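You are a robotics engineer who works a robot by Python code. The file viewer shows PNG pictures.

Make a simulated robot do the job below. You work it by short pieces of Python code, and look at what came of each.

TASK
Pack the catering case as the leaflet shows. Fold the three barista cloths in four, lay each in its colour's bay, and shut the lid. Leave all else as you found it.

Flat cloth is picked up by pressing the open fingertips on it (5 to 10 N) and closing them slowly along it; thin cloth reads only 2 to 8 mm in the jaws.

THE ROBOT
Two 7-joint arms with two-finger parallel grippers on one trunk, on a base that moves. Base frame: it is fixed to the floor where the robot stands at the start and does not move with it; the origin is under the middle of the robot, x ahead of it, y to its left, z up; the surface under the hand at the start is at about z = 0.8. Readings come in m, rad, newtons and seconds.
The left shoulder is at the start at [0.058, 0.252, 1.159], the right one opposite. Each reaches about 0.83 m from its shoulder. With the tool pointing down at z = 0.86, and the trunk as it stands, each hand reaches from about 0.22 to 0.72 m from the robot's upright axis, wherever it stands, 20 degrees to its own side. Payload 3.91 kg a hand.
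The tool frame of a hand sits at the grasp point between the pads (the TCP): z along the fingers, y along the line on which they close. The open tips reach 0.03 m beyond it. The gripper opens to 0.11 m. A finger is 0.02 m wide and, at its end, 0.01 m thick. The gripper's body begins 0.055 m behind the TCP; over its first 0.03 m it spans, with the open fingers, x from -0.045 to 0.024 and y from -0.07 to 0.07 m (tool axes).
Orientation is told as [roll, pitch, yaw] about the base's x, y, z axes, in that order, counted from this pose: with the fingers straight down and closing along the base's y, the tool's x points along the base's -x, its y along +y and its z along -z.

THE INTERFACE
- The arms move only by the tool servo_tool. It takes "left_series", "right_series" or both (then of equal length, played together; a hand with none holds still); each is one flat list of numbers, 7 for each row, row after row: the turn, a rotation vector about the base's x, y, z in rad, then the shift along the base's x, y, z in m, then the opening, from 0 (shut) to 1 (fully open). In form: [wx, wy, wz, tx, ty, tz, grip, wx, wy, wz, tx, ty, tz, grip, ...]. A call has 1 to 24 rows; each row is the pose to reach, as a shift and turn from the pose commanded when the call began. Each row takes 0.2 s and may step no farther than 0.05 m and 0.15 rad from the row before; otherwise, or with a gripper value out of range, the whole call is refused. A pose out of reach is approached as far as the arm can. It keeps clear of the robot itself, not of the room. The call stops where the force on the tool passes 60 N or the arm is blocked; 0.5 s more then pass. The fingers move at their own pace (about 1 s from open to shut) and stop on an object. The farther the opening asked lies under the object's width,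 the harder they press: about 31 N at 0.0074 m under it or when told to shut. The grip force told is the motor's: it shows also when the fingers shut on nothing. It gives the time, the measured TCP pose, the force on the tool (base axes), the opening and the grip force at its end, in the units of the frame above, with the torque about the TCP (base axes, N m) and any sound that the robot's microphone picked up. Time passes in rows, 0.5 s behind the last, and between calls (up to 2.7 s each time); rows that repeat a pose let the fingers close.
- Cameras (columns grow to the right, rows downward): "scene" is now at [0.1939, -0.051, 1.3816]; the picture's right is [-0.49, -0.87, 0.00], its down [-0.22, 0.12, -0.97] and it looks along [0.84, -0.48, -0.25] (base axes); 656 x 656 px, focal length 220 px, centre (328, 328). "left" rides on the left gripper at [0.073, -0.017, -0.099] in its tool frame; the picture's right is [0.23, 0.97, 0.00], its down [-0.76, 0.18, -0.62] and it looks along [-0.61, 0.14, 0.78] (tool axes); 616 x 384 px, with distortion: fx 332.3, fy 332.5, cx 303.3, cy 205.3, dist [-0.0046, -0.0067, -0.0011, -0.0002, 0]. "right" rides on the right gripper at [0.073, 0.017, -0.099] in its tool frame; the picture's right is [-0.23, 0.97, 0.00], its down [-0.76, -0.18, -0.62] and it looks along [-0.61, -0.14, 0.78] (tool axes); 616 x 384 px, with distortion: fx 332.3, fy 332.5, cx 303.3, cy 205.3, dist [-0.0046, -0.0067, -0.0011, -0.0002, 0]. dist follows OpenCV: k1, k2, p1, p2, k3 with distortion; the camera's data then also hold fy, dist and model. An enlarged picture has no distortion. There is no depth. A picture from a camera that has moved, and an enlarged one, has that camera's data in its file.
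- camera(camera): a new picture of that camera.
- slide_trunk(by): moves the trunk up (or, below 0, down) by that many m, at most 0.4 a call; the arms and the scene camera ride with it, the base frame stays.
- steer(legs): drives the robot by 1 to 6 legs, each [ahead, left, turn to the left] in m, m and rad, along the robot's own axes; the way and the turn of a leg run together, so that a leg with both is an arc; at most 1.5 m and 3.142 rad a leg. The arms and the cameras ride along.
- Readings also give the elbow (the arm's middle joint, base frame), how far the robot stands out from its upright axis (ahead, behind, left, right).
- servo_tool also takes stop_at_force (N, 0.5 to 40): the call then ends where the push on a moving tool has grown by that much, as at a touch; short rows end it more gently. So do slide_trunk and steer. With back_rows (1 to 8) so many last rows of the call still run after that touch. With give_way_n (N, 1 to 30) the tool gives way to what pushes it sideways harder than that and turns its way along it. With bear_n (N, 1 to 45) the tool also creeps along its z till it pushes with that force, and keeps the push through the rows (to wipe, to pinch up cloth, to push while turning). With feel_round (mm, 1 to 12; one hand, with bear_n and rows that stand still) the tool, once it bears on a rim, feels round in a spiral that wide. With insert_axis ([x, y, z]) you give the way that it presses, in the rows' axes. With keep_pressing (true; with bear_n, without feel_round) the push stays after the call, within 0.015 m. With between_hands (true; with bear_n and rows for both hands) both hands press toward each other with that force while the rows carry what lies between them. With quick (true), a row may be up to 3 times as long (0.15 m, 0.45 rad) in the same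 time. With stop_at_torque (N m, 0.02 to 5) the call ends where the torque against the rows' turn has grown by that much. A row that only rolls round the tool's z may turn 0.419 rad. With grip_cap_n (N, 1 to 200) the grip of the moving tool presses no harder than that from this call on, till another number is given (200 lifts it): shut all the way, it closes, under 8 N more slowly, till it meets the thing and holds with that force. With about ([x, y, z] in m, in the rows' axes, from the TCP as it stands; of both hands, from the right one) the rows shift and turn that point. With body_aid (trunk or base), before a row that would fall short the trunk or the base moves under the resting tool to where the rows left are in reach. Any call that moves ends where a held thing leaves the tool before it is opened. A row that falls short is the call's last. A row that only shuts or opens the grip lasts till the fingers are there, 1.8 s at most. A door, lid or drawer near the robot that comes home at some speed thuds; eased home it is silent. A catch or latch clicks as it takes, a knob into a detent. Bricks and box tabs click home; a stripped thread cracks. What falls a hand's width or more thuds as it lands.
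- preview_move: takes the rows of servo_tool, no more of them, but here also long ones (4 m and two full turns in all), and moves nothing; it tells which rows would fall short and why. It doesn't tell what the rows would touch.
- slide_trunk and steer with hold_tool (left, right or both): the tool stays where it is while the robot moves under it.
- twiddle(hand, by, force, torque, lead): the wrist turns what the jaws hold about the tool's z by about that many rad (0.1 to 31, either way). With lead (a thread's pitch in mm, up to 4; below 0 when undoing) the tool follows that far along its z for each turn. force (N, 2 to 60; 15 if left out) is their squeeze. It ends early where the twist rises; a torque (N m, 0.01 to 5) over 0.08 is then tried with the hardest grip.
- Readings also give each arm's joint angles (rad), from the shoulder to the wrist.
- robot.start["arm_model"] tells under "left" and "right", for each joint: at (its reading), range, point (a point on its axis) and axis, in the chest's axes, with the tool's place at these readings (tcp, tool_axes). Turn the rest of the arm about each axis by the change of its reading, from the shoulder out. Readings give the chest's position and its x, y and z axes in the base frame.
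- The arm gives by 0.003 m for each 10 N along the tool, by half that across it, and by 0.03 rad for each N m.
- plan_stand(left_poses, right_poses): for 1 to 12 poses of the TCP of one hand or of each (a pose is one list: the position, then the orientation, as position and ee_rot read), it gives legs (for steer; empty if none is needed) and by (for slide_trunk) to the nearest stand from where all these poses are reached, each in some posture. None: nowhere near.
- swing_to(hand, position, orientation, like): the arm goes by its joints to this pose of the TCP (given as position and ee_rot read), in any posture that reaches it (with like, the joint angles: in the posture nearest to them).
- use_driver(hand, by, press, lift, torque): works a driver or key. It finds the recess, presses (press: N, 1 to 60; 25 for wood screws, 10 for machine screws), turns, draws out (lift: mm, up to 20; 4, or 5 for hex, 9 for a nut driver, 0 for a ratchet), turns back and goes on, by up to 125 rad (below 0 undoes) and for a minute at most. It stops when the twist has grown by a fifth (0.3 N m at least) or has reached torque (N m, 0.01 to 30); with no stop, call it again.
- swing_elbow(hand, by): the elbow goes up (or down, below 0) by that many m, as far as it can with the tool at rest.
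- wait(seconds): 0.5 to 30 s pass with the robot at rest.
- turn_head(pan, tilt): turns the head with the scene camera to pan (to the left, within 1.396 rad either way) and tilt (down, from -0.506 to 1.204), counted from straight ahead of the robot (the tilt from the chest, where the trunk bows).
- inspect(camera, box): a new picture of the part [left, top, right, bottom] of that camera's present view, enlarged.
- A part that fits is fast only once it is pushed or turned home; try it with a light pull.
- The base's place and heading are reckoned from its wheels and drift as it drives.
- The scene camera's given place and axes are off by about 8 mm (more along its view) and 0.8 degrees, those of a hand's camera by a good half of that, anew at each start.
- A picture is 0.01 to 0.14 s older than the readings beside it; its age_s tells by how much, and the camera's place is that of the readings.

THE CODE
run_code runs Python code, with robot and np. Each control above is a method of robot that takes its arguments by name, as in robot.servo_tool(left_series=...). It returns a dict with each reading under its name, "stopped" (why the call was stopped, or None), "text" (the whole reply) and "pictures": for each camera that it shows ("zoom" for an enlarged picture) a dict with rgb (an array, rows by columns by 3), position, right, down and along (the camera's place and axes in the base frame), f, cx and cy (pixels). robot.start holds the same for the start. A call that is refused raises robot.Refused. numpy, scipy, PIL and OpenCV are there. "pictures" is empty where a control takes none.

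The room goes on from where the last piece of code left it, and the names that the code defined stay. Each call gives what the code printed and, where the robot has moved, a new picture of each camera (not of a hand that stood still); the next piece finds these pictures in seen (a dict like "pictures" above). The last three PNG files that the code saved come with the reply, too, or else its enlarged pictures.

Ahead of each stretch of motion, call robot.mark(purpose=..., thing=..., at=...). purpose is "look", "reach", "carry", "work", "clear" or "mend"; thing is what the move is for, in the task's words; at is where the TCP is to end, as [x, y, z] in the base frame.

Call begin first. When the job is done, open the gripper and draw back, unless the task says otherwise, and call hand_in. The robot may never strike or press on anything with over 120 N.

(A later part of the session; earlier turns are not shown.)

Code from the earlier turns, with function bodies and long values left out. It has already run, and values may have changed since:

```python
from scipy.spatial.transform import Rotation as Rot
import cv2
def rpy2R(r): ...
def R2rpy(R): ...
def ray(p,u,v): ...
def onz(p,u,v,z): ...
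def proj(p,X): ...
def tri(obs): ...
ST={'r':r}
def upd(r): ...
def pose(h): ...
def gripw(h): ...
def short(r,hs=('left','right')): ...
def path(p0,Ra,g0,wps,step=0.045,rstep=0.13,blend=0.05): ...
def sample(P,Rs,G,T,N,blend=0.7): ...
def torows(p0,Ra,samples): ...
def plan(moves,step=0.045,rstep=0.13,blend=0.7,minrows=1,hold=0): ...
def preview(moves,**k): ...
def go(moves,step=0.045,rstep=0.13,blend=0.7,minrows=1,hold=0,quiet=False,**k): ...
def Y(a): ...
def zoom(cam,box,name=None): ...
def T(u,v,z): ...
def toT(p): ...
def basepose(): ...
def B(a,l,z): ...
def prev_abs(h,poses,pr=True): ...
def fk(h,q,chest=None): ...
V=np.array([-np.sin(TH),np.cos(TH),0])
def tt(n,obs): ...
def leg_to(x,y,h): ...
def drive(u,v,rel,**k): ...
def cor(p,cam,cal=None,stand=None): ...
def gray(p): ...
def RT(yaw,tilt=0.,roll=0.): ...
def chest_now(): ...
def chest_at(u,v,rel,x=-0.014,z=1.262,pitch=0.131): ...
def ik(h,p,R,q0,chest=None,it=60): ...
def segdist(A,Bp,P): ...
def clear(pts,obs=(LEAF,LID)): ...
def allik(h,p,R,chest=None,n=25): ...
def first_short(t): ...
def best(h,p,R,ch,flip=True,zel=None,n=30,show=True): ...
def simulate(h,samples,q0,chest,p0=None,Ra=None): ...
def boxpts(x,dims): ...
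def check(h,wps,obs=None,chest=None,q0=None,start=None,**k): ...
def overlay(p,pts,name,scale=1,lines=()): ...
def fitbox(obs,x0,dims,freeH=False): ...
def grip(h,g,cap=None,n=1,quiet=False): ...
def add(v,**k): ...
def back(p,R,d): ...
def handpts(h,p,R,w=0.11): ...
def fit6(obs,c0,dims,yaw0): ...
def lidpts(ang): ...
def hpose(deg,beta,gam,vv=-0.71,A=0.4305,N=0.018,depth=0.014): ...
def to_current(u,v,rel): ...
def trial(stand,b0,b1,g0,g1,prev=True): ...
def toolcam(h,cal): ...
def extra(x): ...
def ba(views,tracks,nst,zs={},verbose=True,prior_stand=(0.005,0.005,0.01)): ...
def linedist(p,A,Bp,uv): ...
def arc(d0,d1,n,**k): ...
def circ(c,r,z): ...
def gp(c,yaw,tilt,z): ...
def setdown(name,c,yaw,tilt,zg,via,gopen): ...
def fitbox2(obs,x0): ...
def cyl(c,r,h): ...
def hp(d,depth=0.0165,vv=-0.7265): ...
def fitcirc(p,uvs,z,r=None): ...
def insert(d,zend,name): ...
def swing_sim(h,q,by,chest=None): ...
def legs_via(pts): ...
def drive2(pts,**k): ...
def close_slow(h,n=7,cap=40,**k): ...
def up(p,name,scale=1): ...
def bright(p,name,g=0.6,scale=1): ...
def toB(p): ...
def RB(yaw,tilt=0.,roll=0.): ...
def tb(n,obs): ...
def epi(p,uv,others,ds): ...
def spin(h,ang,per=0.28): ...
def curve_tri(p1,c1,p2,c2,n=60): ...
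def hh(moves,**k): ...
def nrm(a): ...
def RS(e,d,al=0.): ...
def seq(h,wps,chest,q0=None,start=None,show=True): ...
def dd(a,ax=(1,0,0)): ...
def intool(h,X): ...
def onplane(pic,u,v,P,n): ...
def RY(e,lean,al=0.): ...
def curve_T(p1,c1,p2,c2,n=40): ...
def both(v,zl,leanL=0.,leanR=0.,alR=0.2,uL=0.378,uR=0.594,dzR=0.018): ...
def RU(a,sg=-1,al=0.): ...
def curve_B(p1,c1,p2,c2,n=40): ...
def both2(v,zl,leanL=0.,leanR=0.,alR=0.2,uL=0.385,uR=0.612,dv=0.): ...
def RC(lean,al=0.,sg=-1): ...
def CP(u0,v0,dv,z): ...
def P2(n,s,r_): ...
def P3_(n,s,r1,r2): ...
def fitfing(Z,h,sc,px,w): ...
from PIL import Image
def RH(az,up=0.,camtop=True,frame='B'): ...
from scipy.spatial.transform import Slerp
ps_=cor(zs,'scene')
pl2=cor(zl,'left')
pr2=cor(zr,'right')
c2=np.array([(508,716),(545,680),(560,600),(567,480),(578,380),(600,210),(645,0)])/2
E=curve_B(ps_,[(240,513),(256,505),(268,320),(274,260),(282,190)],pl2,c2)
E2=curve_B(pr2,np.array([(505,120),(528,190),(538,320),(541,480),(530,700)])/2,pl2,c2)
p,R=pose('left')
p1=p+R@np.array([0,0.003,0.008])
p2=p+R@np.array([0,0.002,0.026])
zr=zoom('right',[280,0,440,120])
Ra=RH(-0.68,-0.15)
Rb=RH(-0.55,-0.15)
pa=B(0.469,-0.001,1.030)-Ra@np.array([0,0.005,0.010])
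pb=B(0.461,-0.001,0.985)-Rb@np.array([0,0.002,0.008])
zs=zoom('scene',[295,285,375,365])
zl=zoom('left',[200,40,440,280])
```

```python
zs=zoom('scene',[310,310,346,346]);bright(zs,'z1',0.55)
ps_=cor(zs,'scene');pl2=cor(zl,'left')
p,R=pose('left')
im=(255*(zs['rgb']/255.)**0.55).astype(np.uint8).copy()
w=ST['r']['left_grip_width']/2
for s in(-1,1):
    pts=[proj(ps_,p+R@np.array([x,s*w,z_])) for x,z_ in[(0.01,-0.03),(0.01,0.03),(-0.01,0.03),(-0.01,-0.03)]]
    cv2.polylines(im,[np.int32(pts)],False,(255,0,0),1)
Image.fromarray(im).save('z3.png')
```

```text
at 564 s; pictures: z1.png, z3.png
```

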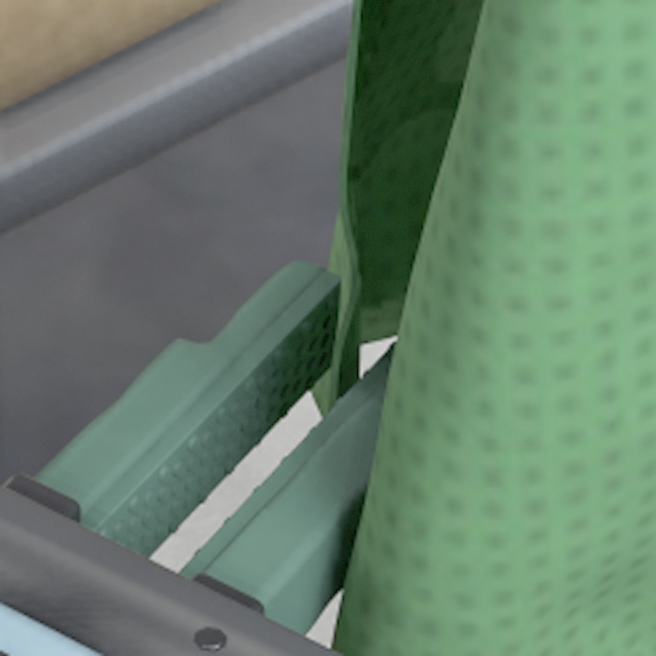

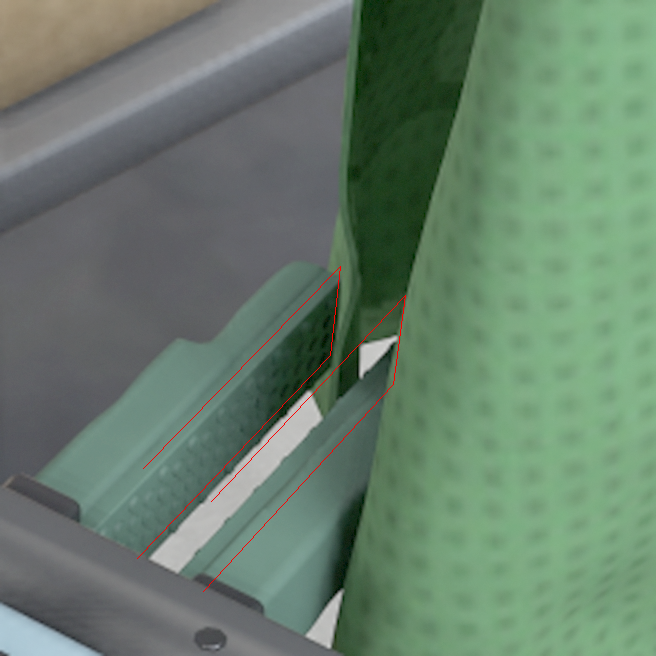

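```python
c2=np.array([(515,590),(550,560),(590,510),(605,440),(630,335),(655,250),(665,100)])/2
E=curve_B(ps_,[(332,400),(340,330),(352,280),(345,200)],pl2,c2)
for X in E: print(np.round(intool('left',X),4))
p1=p+R@np.array([-0.003,0.0,0.0])
robot.mark(purpose='reach',thing='green barista cloth',at=list(map(float,p1)))
r=go({'left':[(p1,R,0.06)]},step=0.003,quiet=True)
r=grip('left',0,cap=40)
zl=zoom('left',[200,40,440,280]);bright(zl,'z2',0.55,2)
zs=zoom('scene',[310,310,346,346]);bright(zs,'z1',0.55)
```

```text
[332 400] [301. 226.] [ 0.4548 -0.0027  0.9924] 0.5
[340 330] [314. 171.] [ 0.458  -0.0039  1.0058] 0.2
[352 280] [326. 129.] [ 0.4607 -0.0058  1.0146] 0.7
[345 200] [332.  57.] [ 0.4645 -0.0046  1.0289] 0.7
[0.0068 0.0079 0.0041]
[0.0205 0.0073 0.0054]
[0.0298 0.0074 0.0073]
[0.0443 0.0044 0.0078]
left: p=[-0.0769 -1.3425  0.983 ] rpy=[-0.004  1.42   3.094] F=[0.0, -0.2, 0.0] T=[0.01, -0.01, 0.02] w=0.0019 gf=31.0 q=[1.34, 0.503, -1.96, 1.972, -0.579, -1.073, -1.244] el=[-0.4037, -1.0903, 1.1358]
t=565.8 base=[-0.4717, -1.5671, 0.502] chest=[-0.4833, -1.5734, 1.259] trunk=[-0.51, 0.004] stopped=None
  left joints allow a turn about the tool's z of: [2.269, -5.061]
at 566 s; pictures: scene, left, z2.png, z1.png
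```

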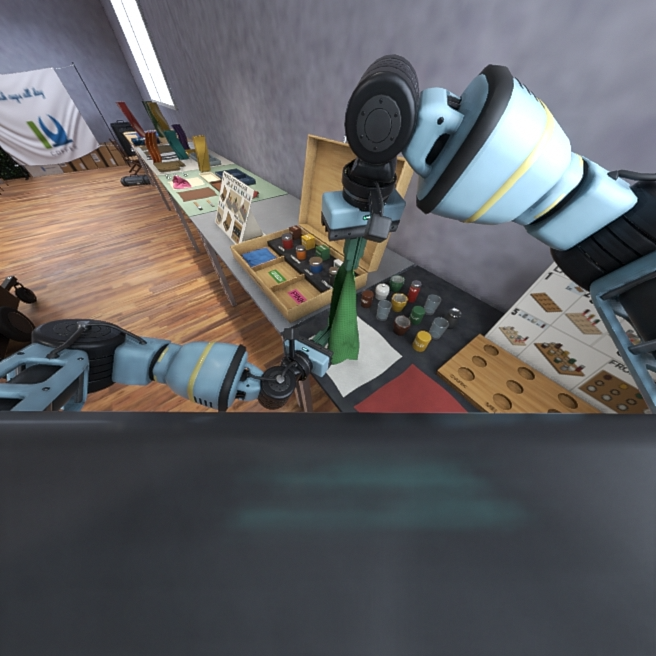

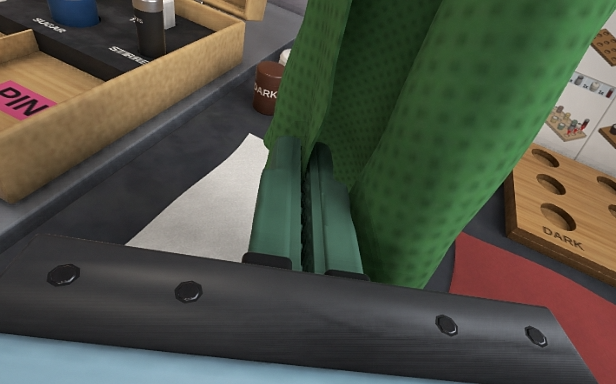

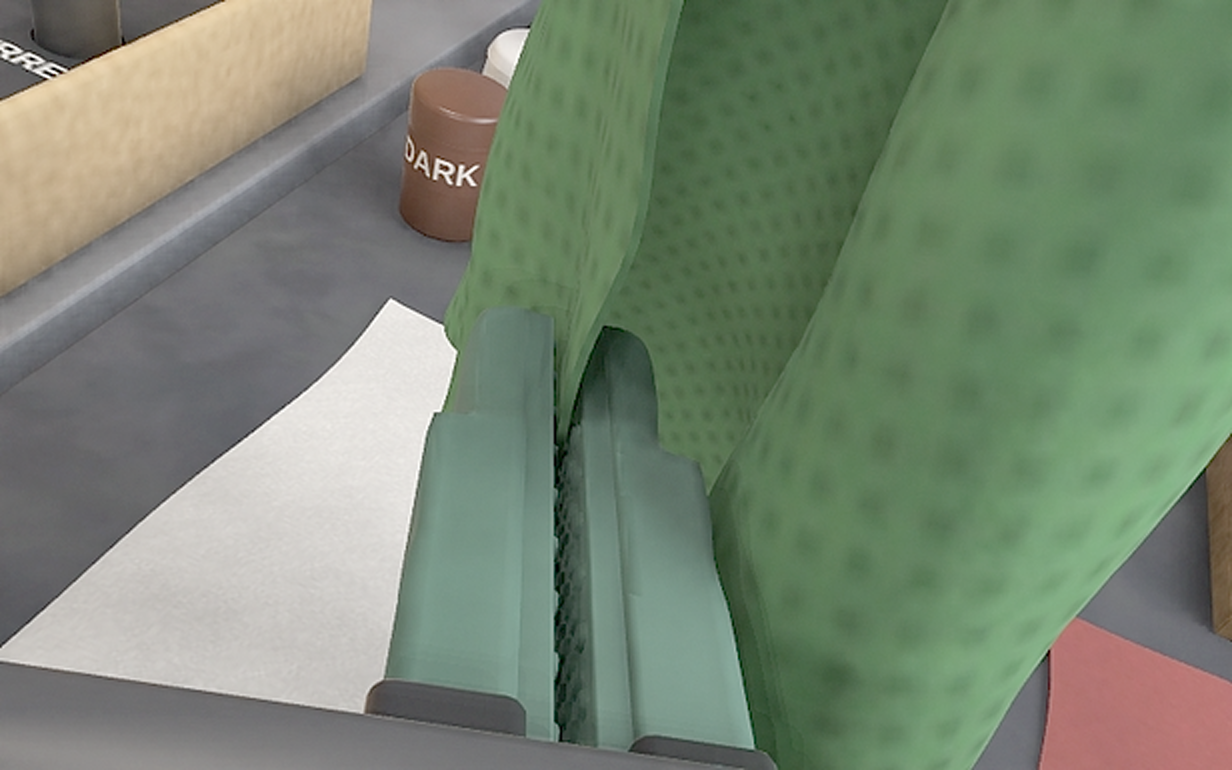

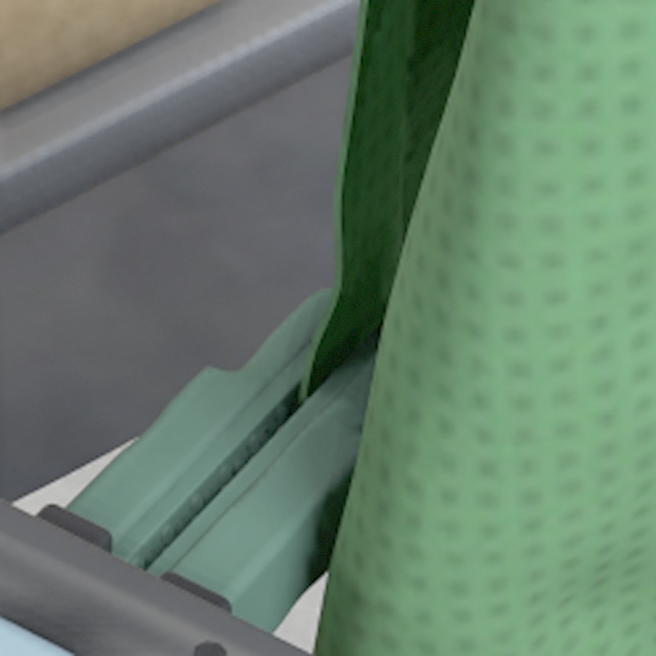

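```python
pl,Rl=pose('left');pr_,Rr=pose('right')
def mid(Ra,Rb,s): return Slerp([0,1],Rot.from_matrix([Ra,Rb]))(s).as_matrix()
Lh,Rh=both2(-1.32,1.20,0,0,0.2,0.385,0.612)
WL=[(T(0.385,-1.29,1.09),mid(Rl,Lh[1],0.5),0),Lh]
WR=[(T(0.565,-1.32,1.215),mid(Rr,Rh[1],0.5),0),Rh]
qL=seq('left',WL,chest_now())[-1][2];qR=seq('right',WR,chest_now())[-1][2];hh({'left':WL,'right':WR});preview({'left':WL,'right':WR})
ph=[both2(*a) for a in [(-1.32,1.105),(-1.232,1.012),(-1.16,0.942),(-1.222,0.935,.25,.25),(-1.28,0.892,.55,.55),(-1.31,0.841,.7,.7)]]
print('trunk up')
seq('left',[a[0] for a in ph],chest_now(),q0=qL,start=Lh[:2]);_=seq('right',[a[1] for a in ph],chest_now(),q0=qR,start=Rh[:2])
```

```text
l [ 0.385 -1.29   1.09 ] err 0.000 mg 0.24 [ 2.06  0.55 -2.02  2.27  0.84 -0.9  -1.82] el [ 0.03 -1.15  1.34] wr [ 0.26 -1.32  1.23]
   l [ 0.385 -1.32   1.2  ] err 0.000 mg 0.27 [ 2.31  0.29 -1.86  1.77  2.09 -1.34 -2.68] el [ 0.09 -1.21  1.43] wr [ 0.38 -1.32  1.39]
   r [ 0.565 -1.32   1.215] err 0.000 mg 0.24 [ 1.77  0.5  -1.21  1.52  1.64 -1.75 -0.23] el [ 0.66 -1.63  1.28] wr [ 0.59 -1.35  1.4 ]
   r [ 0.612 -1.32   1.202] err 0.000 mg 0.10 [ 1.76  0.43 -1.22  1.21  1.69 -1.91 -1.41] el [ 0.65 -1.61  1.28] wr [ 0.65 -1.32  1.39]
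hand-hand gap, pinch distance [(0.127, 0.216), (0.124, 0.208), (0.124, 0.202), (0.126, 0.199), (0.128, 0.199), (0.125, 0.201), (0.125, 0.206), (0.122, 0.207), (0.115, 0.206), (0.11, 0.205), (0.097, 0.205), (0.085, 0.207), (0.075, 0.211), (0.067, 0.217), (0.061, 0.223)]
15 rows: every row is in reach
trunk up
   l [ 0.385 -1.32   1.105] err 0.000 mg 0.34 [ 2.18  0.26 -1.98  1.85  1.93 -1.16 -2.59] el [ 0.11 -1.19  1.39] wr [ 0.38 -1.32  1.29]
   l [ 0.385 -1.232  1.012] err 0.000 mg 0.21 [ 2.    0.33 -2.11  1.69  1.79 -1.06 -2.8 ] el [ 0.1  -1.17  1.33] wr [ 0.38 -1.23  1.2 ]
   l [ 0.385 -1.16   0.942] err 0.003 mg 0.02 [ 1.69  0.41 -1.91  1.45  1.57 -1.17 -2.98] el [ 0.08 -1.15  1.24] wr [ 0.37 -1.16  1.13]
   l [ 0.385 -1.222  0.935] err 0.000 mg 0.11 [ 1.74  0.3  -2.03  1.69  1.29 -1.21 -2.55] el [ 0.12 -1.16  1.25] wr [ 0.38 -1.27  1.12]
   l [ 0.385 -1.28   0.892] err 0.000 mg 0.40 [ 1.67  0.06 -2.16  1.73  1.01 -1.4  -2.16] el [ 0.18 -1.21  1.23] wr [ 0.38 -1.38  1.05]
   l [ 0.385 -1.31   0.841] err 0.000 mg 0.30 [ 1.54 -0.11 -2.27  1.6   0.91 -1.5  -2.03] el [ 0.22 -1.25  1.18] wr [ 0.38 -1.43  0.99]
   r [ 0.612 -1.32   1.107] err 0.000 mg 0.13 [ 1.61  0.47 -1.27  1.3   1.61 -1.76 -1.42] el [ 0.65 -1.62  1.23] wr [ 0.65 -1.32  1.29]
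   r [ 0.612 -1.232  1.014] err 0.000 mg 0.27 [ 1.55  0.12 -1.34  0.68  1.5  -1.6  -1.71] el [ 0.58 -1.53  1.21] wr [ 0.65 -1.23  1.2 ]
   r [ 0.612 -1.16   0.944] err 0.050 mg 0.09 [ 1.51 -0.19 -1.5   0.12  1.63 -1.42 -1.97] el [ 0.53 -1.5   1.19] wr [ 0.62 -1.21  1.13]
   r [ 0.612 -1.222  0.937] err 0.030 mg 0.01 [ 1.48 -0.14 -1.46  0.04  1.73 -1.33 -2.17] el [ 0.5  -1.49  1.19] wr [ 0.67 -1.24  1.11]
   r [ 0.612 -1.28   0.894] err 0.080 mg 0.01 [ 1.35 -0.01 -1.16  0.04  1.74 -1.24 -2.53] el [ 0.53 -1.52  1.15] wr [ 0.72 -1.3   1.03]
   r [ 0.612 -1.31   0.843] err 0.088 mg 0.01 [ 1.2   0.06 -0.88  0.04  1.75 -1.14 -2.87] el [ 0.55 -1.55  1.11] wr [ 0.74 -1.36  0.95]
at 566 s; pictures: scene
```

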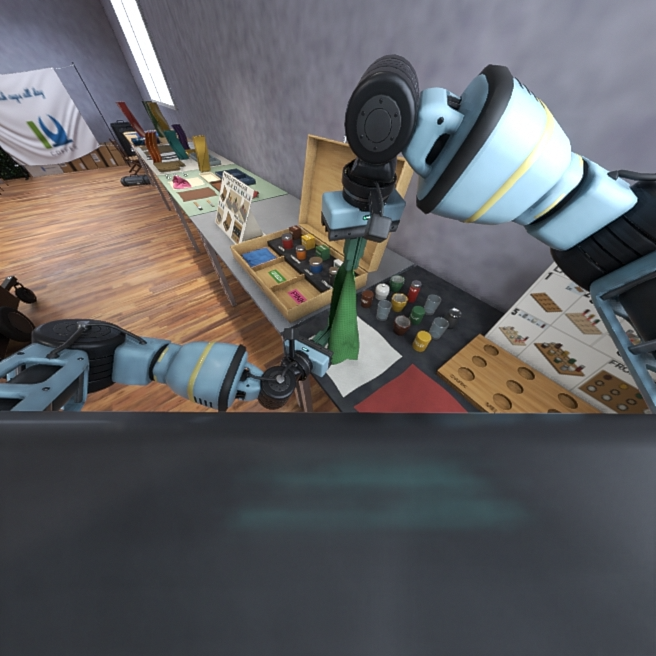

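```python
robot.mark(purpose='work',thing='green barista cloth',at=list(map(float,Lh[0])))
r=go({'left':WL,'right':WR},step=0.03,rstep=0.11)
zs=zoom('scene',[260,200,460,400]);bright(zs,'z1',0.7)
```

```text
left: p=[-0.1466 -1.3674  1.2003] rpy=[0.002 0.052 2.753] F=[-0.4, 1.6, 0.8] T=[0.03, 0.03, 0.03] w=0.0019 gf=31.1 q=[2.295, 0.295, -1.84, 1.777, 2.079, -1.346, -2.665] el=[-0.3765, -1.1491, 1.4276]
right: p=[ 0.0618 -1.4532  1.2015] rpy=[ 0.001 -0.194  2.745] F=[0.3, 1.0, -0.3] T=[-0.02, 0.0, -0.01] w=0.0019 gf=31.0 q=[1.829, 0.45, -1.349, 1.218, 1.777, -1.838, -1.412] el=[-0.0156, -1.7397, 1.3008]
t=571.1 base=[-0.4718, -1.5671, 0.502] chest=[-0.4834, -1.5734, 1.259] trunk=[-0.51, 0.004] stopped=None
  left joints allow a turn about the tool's z of: [0.349, -3.491]
  right joints allow a turn about the tool's z of: [4.538, -1.571]
at 572 s; pictures: scene, right, left, z1.png
```

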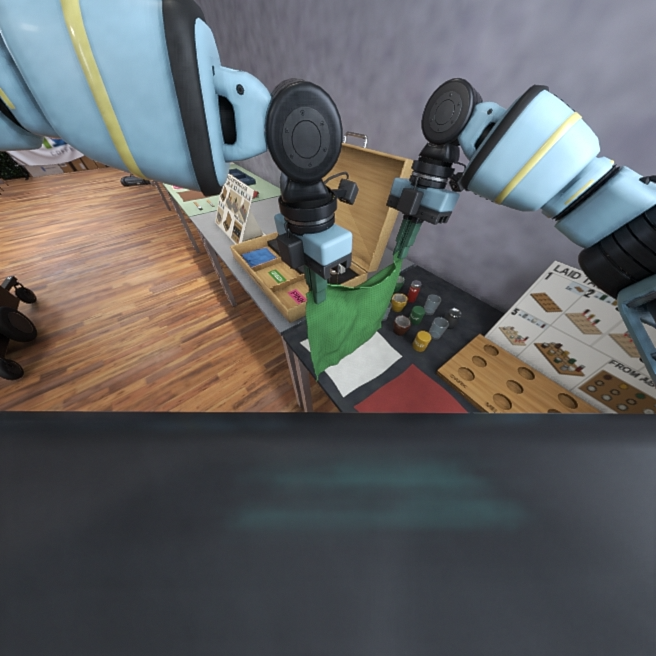

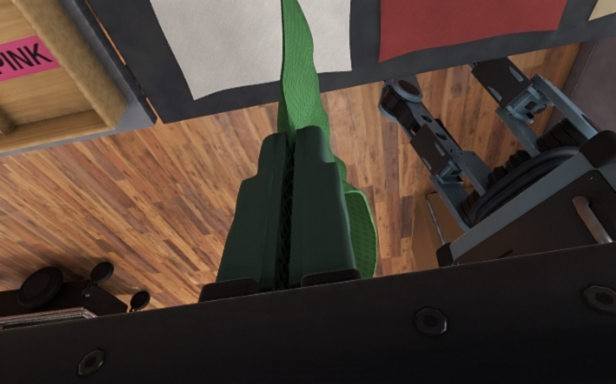

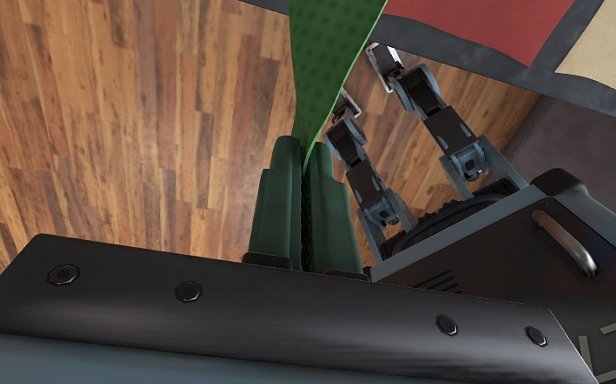

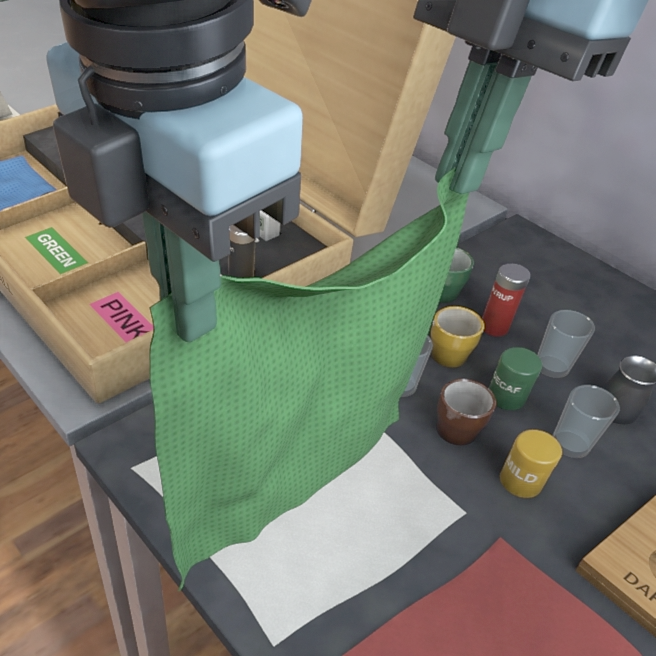

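```python
zs=zoom('scene',[290,240,430,380]);bright(zs,'z1',0.7)
zs2=zoom('scene',[370,235,430,295]);bright(zs2,'z2',0.7)
```

```text
at 572 s; pictures: z1.png, z2.png
```

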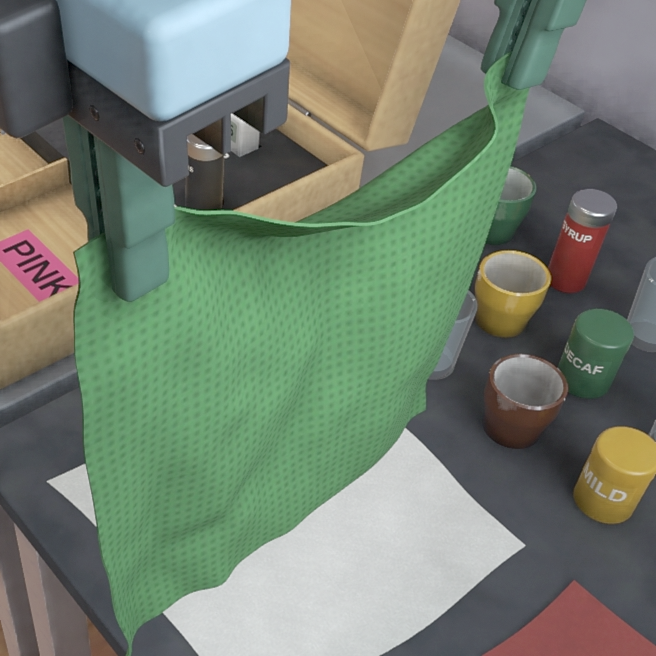

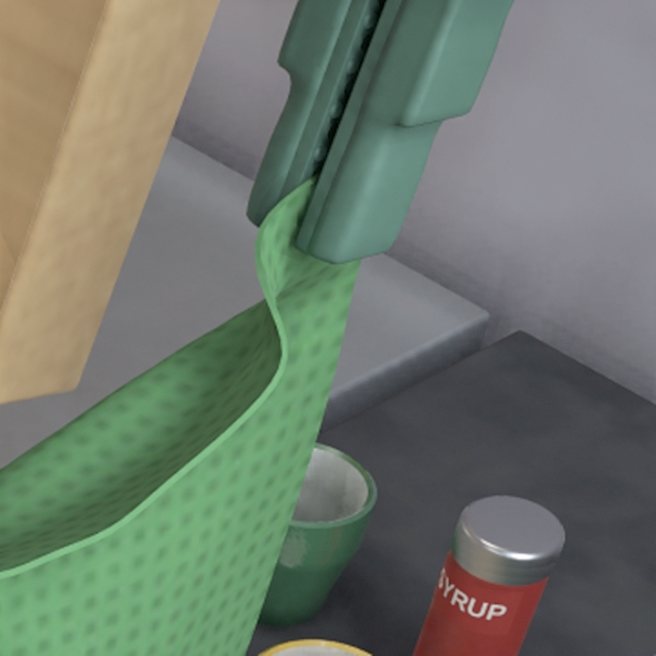

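```python
ps_=cor(zs,'scene');ps2=cor(zs2,'scene')
P0=T(0.5,-1.32,1.1)
for n,pic,uv in [('top near',ps_,(76,251)),('bot near',ps_,(128,654)),('bot near2',ps_,(137,625)),('bot mid',ps_,(300,522)),('bot far',ps_,(425,410)),('far side',ps_,(480,262)),('top far',ps2,(315,177)),('far side top',ps2,(358,265)),('top mid',ps_,(330,226)),('top L',ps_,(175,209))]:
    print(n,toT(onplane(pic,*uv,P0,V)))
print(toT(pose('left')[0]),toT(pose('right')[0]))
```

```text
top near [ 0.3653 -1.32    1.1932]
bot near [ 0.3757 -1.32    0.8905]
bot near2 [ 0.383  -1.32    0.9154]
bot mid [ 0.5096 -1.32    0.9025]
bot far [ 0.6156 -1.32    0.9323]
far side [ 0.6297 -1.32    1.0479]
top far [ 0.6036 -1.32    1.1847]
far side top [ 0.6282 -1.32    1.1564]
top mid [ 0.4976 -1.32    1.1387]
top L [ 0.4096 -1.32    1.1901]
[ 0.3856 -1.3201  1.2003] [ 0.611  -1.32    1.2015]
at 572 s; pictures: none, as the robot has not moved
```

```python
def both3(v,zl,lean=0.,alR=0.2,uL=0.375,uR=0.615,dv=0.,dz=0.008,leanR=None):
    return (T(uL,v,zl),RY((-1,0,0),lean,-0.05),0),(T(uR,v+dv,zl+dz),RY((-1,0,0),lean if leanR is None else leanR,alR),0)
Lh,Rh=both3(-1.32,1.208)
robot.mark(purpose='work',thing='green barista cloth',at=list(map(float,Lh[0]-[0,0,0.1])))
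r=go({'left':[Lh],'right':[Rh]},step=0.004)
r=upd(robot.slide_trunk(by=-0.10));short(r)
print(toT(pose('left')[0]),toT(pose('right')[0]))
zs=zoom('scene',[270,200,450,380]);bright(zs,'z1',0.7)
```

```text
left: p=[-0.158  -1.3637  1.2081] rpy=[-0.001  0.05   2.749] F=[0.9, -0.8, -0.1] T=[0.03, 0.02, 0.04] w=0.0019 gf=31.0 q=[2.313, 0.319, -1.829, 1.806, 2.091, -1.361, -2.662] el=[-0.3866, -1.1439, 1.4368]
right: p=[ 0.0658 -1.4552  1.2153] rpy=[ 0.008 -0.202  2.751] F=[-0.4, 1.1, -0.7] T=[0.0, 0.02, -0.05] w=0.0019 gf=30.8 q=[1.892, 0.442, -1.417, 1.171, 1.843, -1.834, -1.449] el=[-0.0181, -1.7384, 1.3174]
t=573.0 base=[-0.4717, -1.5671, 0.502] chest=[-0.4834, -1.5736, 1.259] trunk=[-0.51, 0.004] stopped=None
  left joints allow a turn about the tool's z of: [0.349, -3.491]
  right joints allow a turn about the tool's z of: [4.538, -1.571]
left: p=[-0.1568 -1.3633  1.1101] rpy=[-0.003  0.053  2.746] F=[0.0, -1.0, -0.6] T=[0.02, -0.03, 0.03] w=0.0019 gf=30.9 q=[2.032, 0.265, -1.112, 1.97, 1.731, -1.957, -2.3] el=[-0.2824, -1.1038, 1.1681]
right: p=[ 0.0664 -1.4545  1.1181] rpy=[ 0.001 -0.197  2.754] F=[-0.4, -0.3, 0.0] T=[-0.03, 0.0, -0.01] w=0.0019 gf=31.1 q=[2.0, 0.501, -1.063, 1.463, 1.709, -2.009, -1.22] el=[0.0346, -1.7351, 1.1625]
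t=574.9 base=[-0.4718, -1.5671, 0.502] chest=[-0.4343, -1.5462, 1.1584] trunk=[-0.41, 0.104] stopped=None
[ 0.3746 -1.3202  1.1101] [ 0.6157 -1.3194  1.1181]
at 575 s; pictures: scene, right, left, z1.png
```

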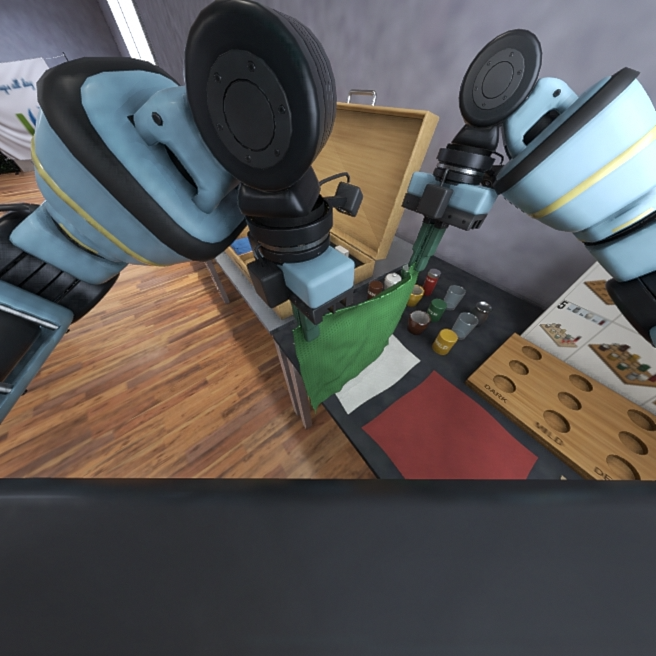

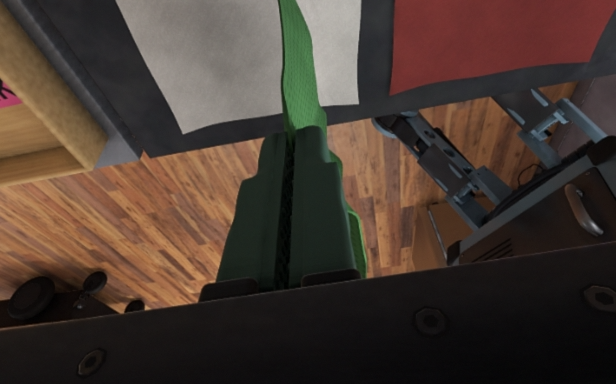

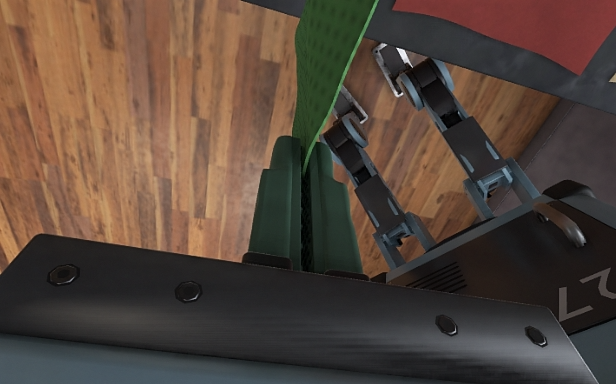

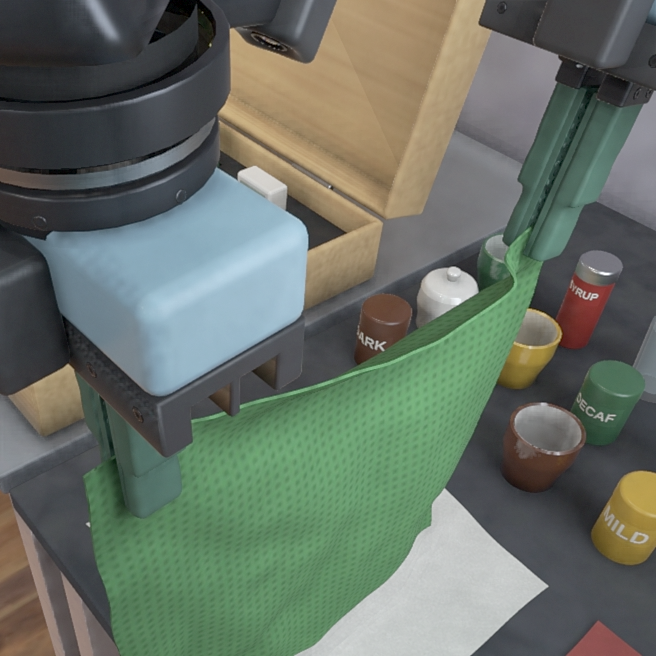

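```python
zs=zoom('scene',[290,310,400,420]);bright(zs,'z1',0.7)
ph1=[both3(*a) for a in [(-1.298,1.078),(-1.232,1.012),(-1.16,0.942)]]
preview({'left':[a[0] for a in ph1],'right':[a[1] for a in ph1]},step=0.018)
```

```text
13 rows: every row is in reach
at 575 s; pictures: scene, z1.png
```

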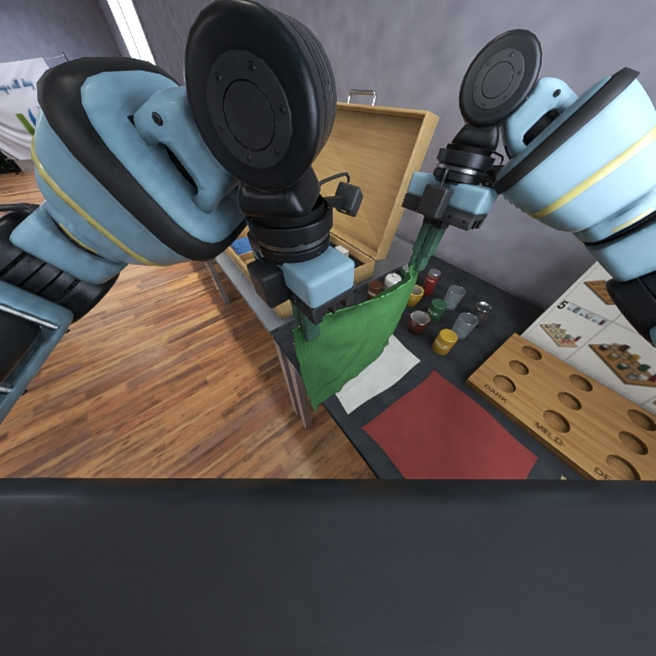

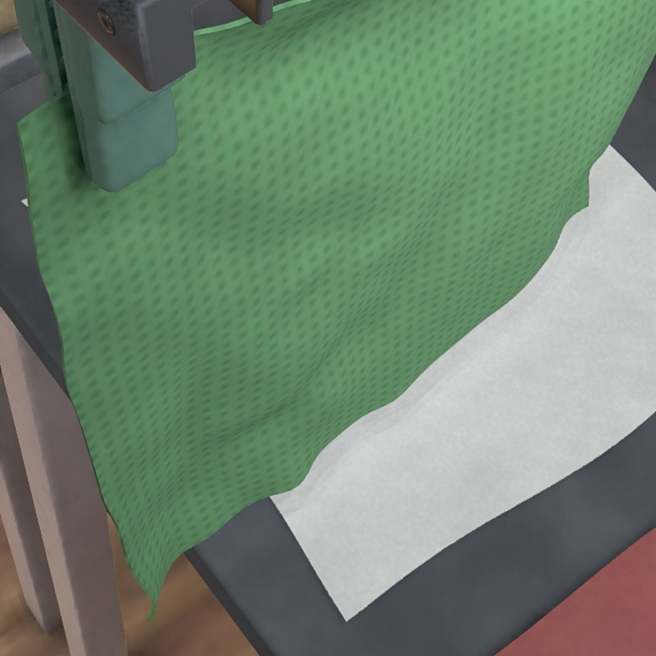

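```python
ph1=[both3(*a) for a in [(-1.308,1.092),(-1.28,1.068),(-1.222,1.012),(-1.153,0.942)]]
robot.mark(purpose='work',thing='green barista cloth',at=list(map(float,ph1[-1][0][0])))
r=go({'left':[a[0] for a in ph1],'right':[a[1] for a in ph1]},step=0.018)
zs=zoom('scene',[250,270,410,430]);bright(zs,'z1',0.7)
```

```text
left: p=[-0.0918 -1.2094  0.9397] rpy=[0.003 0.046 2.749] F=[0.2, 0.2, -0.7] T=[0.01, 0.02, 0.02] w=0.0019 gf=30.3 q=[1.892, 0.586, -1.461, 1.77, 1.464, -1.587, -2.859] el=[-0.3596, -1.0347, 1.1169]
right: p=[ 0.1303 -1.3021  0.9495] rpy=[-0.001 -0.206  2.753] F=[0.3, 0.3, -0.6] T=[0.03, 0.02, -0.07] w=0.0019 gf=31.7 q=[1.967, -0.103, -1.384, 0.342, 1.573, -1.634, -1.808] el=[-0.0418, -1.5433, 1.1378]
t=578.7 base=[-0.4718, -1.5671, 0.5] chest=[-0.4326, -1.5469, 1.1561] trunk=[-0.41, 0.104] stopped=None
  left joints allow a turn about the tool's z of: [0.0, -5.934]
  right joints allow a turn about the tool's z of: [4.887, -1.222]
at 579 s; pictures: scene, right, left, z1.png
```

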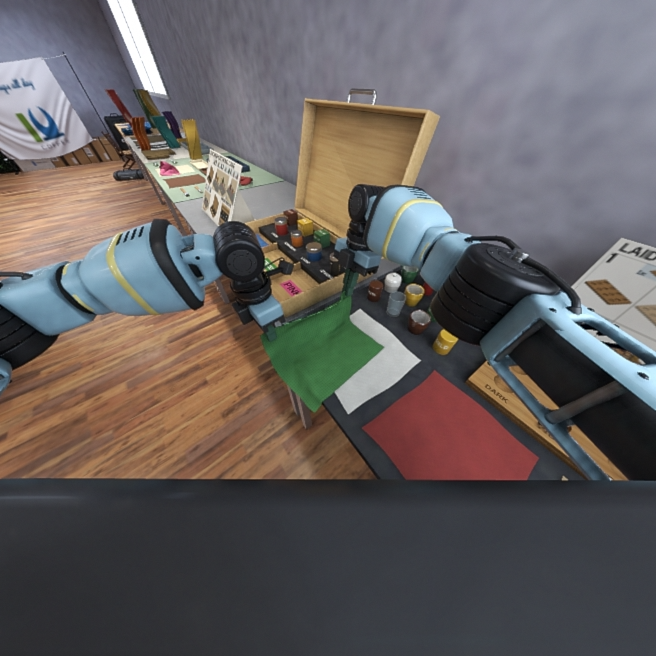

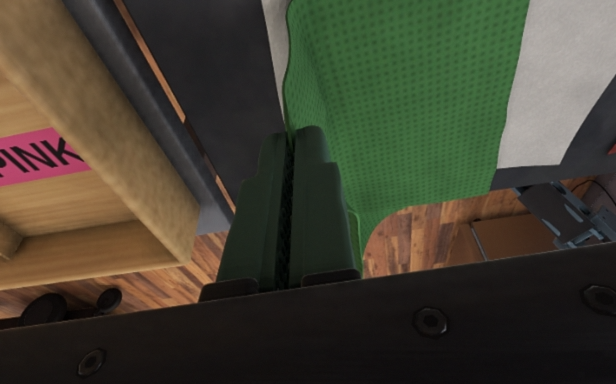

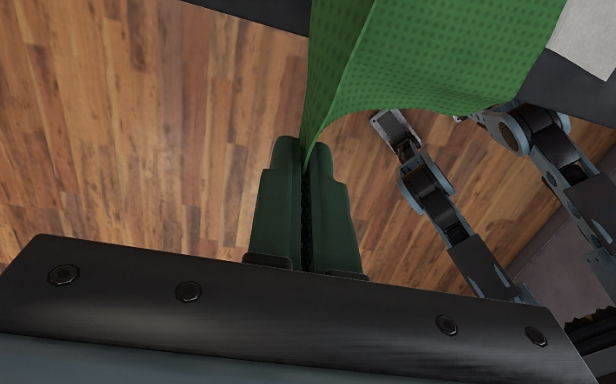

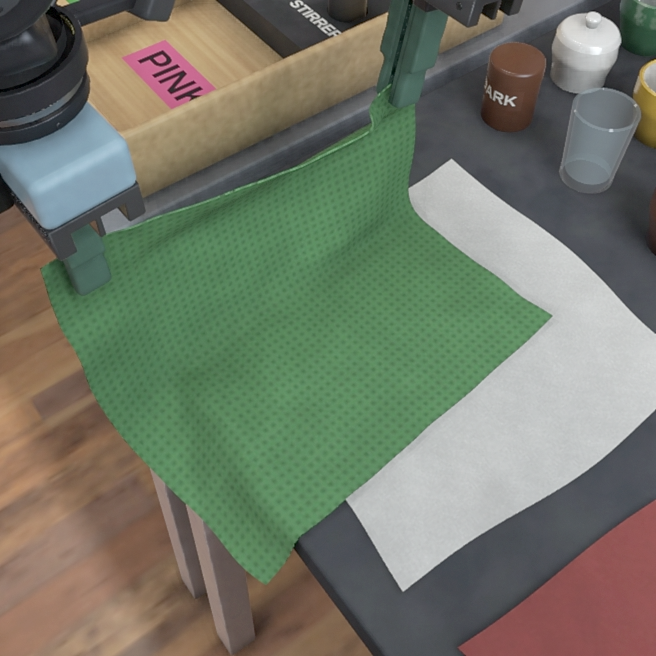

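```python
ps_=cor(zs,'scene')
for n,uv,z_ in [('far corner',(552,317),0.801),('edge',(450,410),0.801),('edge',(345,500),0.801),('table edge',(298,541),0.801),('near corner',(267,584),0.785),('far side',(420,218),0.802),('tedge2',(375,650),0.8)]:
    print(n,toT(onz(ps_,*uv,z_)))
pl_=cor(seen['left'],'left');pr2=cor(seen['right'],'right')
for uv in [(545,48),(565,5),(510,101)]: print('L',toT(onz(pl_,*uv,0.801)))
for uv in [(528,5),(505,120),(496,168),(490,190)]: print('R',toT(onz(pr2,*uv,0.801)))
X=tt('near corner',[(ps_,267,584),(pl_,512,101)])
print(toT(onplane(ps_,42,268,T(0.4,-1.153,1),V)))
```

```text
far corner [ 0.6378 -1.2988  0.801 ]
edge [ 0.5303 -1.3074  0.801 ]
edge [ 0.4382 -1.3121  0.801 ]
table edge [ 0.4008 -1.3144  0.801 ]
near corner [ 0.3751 -1.3179  0.785 ]
far side [ 0.6294 -1.1731  0.802 ]
tedge2 [ 0.3963 -1.3873  0.8   ]
L [ 0.4374 -1.3115  0.801 ]
L [ 0.4625 -1.308   0.801 ]
L [ 0.3998 -1.3091  0.801 ]
R [ 0.5937 -1.3111  0.801 ]
R [ 0.499  -1.3177  0.801 ]
R [ 0.4385 -1.3228  0.801 ]
R [ 0.4045 -1.3236  0.801 ]
near corner [ 0.3863 -1.3202  0.7814] [array([18. , -6.7]), array([-12. ,  11.1])]
[ 0.3539 -1.153   0.9323]
at 579 s; pictures: none, as the robot has not moved
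```

```python
def fb(v,z,lean,s,u0=0.375,du=0.016,dv=0.016,al0=0.2,al1=0.12,sep=0.240,off=0.008):
    Rz=Rot.from_euler('z',s*dv/0.26).as_matrix()
    return (T(u0+s*du,v,z),Rz@RY((-1,0,0),lean,-0.05),0),(T(u0+sep+s*du,v+s*dv-off*np.sin(lean),z+off*np.cos(lean)),Rz@RY((-1,0,0),lean,al0+s*(al1-al0)),0)
ph2=[fb(-1.222,0.935,.25,0.4),fb(-1.283,0.892,.55,0.8),fb(-1.315,0.841,.7,1)]
mv={'left':[a[0] for a in ph2],'right':[a[1] for a in ph2]}
t=preview(mv,step=0.018);hh(mv,step=0.018)
if 'every row' in t:
    robot.mark(purpose='work',thing='green barista cloth',at=list(map(float,ph2[-1][0][0])))
    r=go(mv,step=0.018)
    zs=zoom('scene',[250,270,430,450]);bright(zs,'z1',0.7)
```

```text
12 rows: every row is in reach
hand-hand gap, pinch distance [(0.075, 0.237), (0.073, 0.237), (0.072, 0.237), (0.071, 0.237), (0.07, 0.237), (0.069, 0.237), (0.068, 0.237), (0.067, 0.237), (0.066, 0.238), (0.066, 0.238), (0.065, 0.238), (0.064, 0.238)]
left: p=[-0.1402 -1.3656  0.8398] rpy=[-0.702  0.036  2.778] F=[0.1, -0.8, -0.3] T=[-0.02, -0.02, 0.0] w=0.0019 gf=30.8 q=[2.005, -0.084, -2.072, 1.916, 1.098, -1.758, -1.901] el=[-0.2215, -1.205, 1.1268]
right: p=[ 0.0846 -1.444   0.8456] rpy=[-0.701 -0.092  2.886] F=[0.1, -0.3, 0.4] T=[-0.04, 0.05, -0.02] w=0.0019 gf=30.6 q=[1.478, 0.862, -1.335, 1.82, 1.18, -0.77, -1.415] el=[-0.0019, -1.8637, 1.0312]
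t=582.0 base=[-0.4717, -1.5671, 0.502] chest=[-0.4349, -1.5452, 1.1567] trunk=[-0.41, 0.104] stopped=None
  left joints allow a turn about the tool's z of: [1.222, -5.061]
  right joints allow a turn about the tool's z of: [5.411, -1.745]
at 582 s; pictures: scene, right, left, z1.png
```

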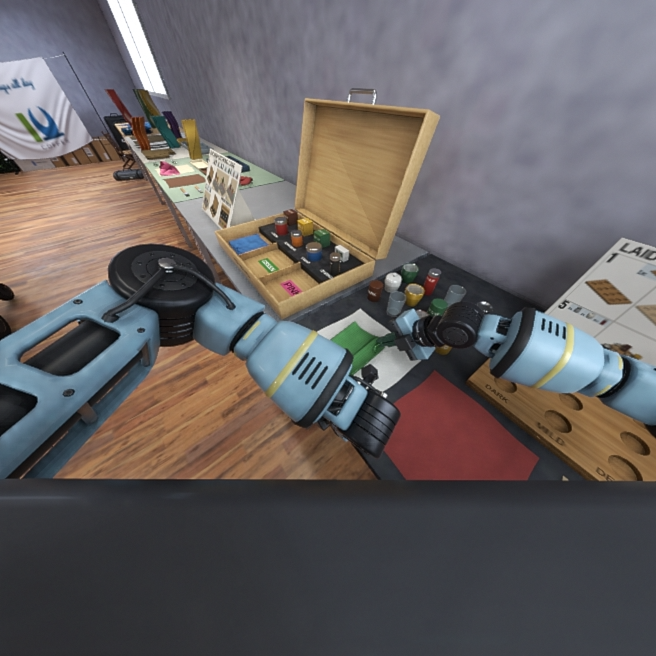

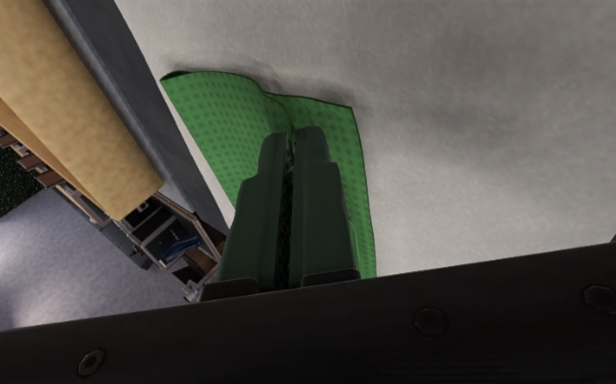

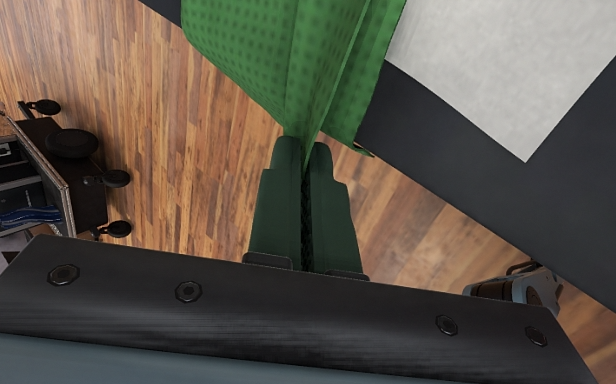

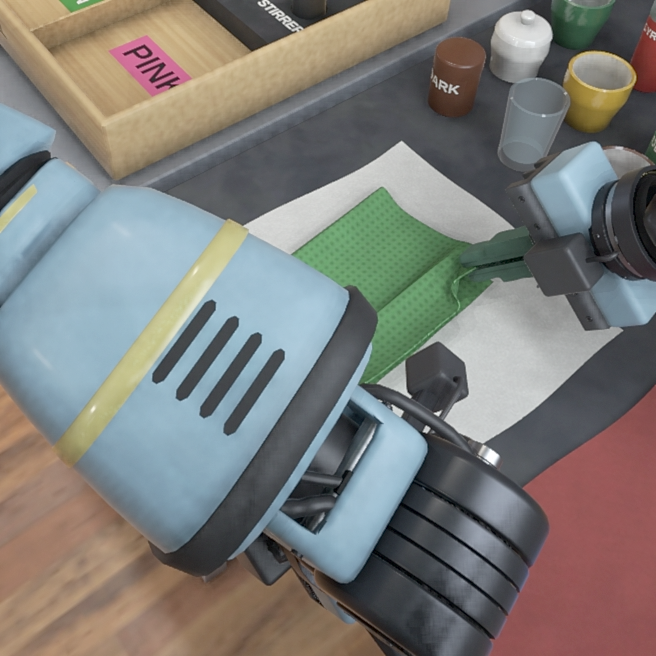

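```python
zs=zoom('scene',[335,310,405,380]);bright(zs,'z1',0.7)
zr=zoom('right',[150,40,400,200]);bright(zr,'z2',0.6,2)
zl=zoom('left',[160,0,440,180]);bright(zl,'z3',0.6,2)
pr2=cor(seen['right'],'right');pl_=cor(seen['left'],'left')
for uv in [(351,107),(161,80),(374,230)]: print('R',toT(onz(pr2,*uv,0.801)))
for uv in [(408,0),(385,57),(356,140),(182,28)]: print('L',toT(onz(pl_,*uv,0.801)))
for h,d_ in(('left',0.007),('right',0.017)):
    p,R=pose(h);print(h,toT(p+d_*R[:,2]))
```

```text
R [ 0.6369 -1.2996  0.801 ]
R [ 0.6209 -1.1409  0.801 ]
R [ 0.5571 -1.3084  0.801 ]
L [ 0.4591 -1.3109  0.801 ]
L [ 0.4399 -1.3109  0.801 ]
L [ 0.4054 -1.313   0.801 ]
L [ 0.409  -1.1864  0.801 ]
left [ 0.3909 -1.3114  0.8345]
right [ 0.6259 -1.2921  0.8327]
at 582 s; pictures: z1.png, z2.png, z3.png
```

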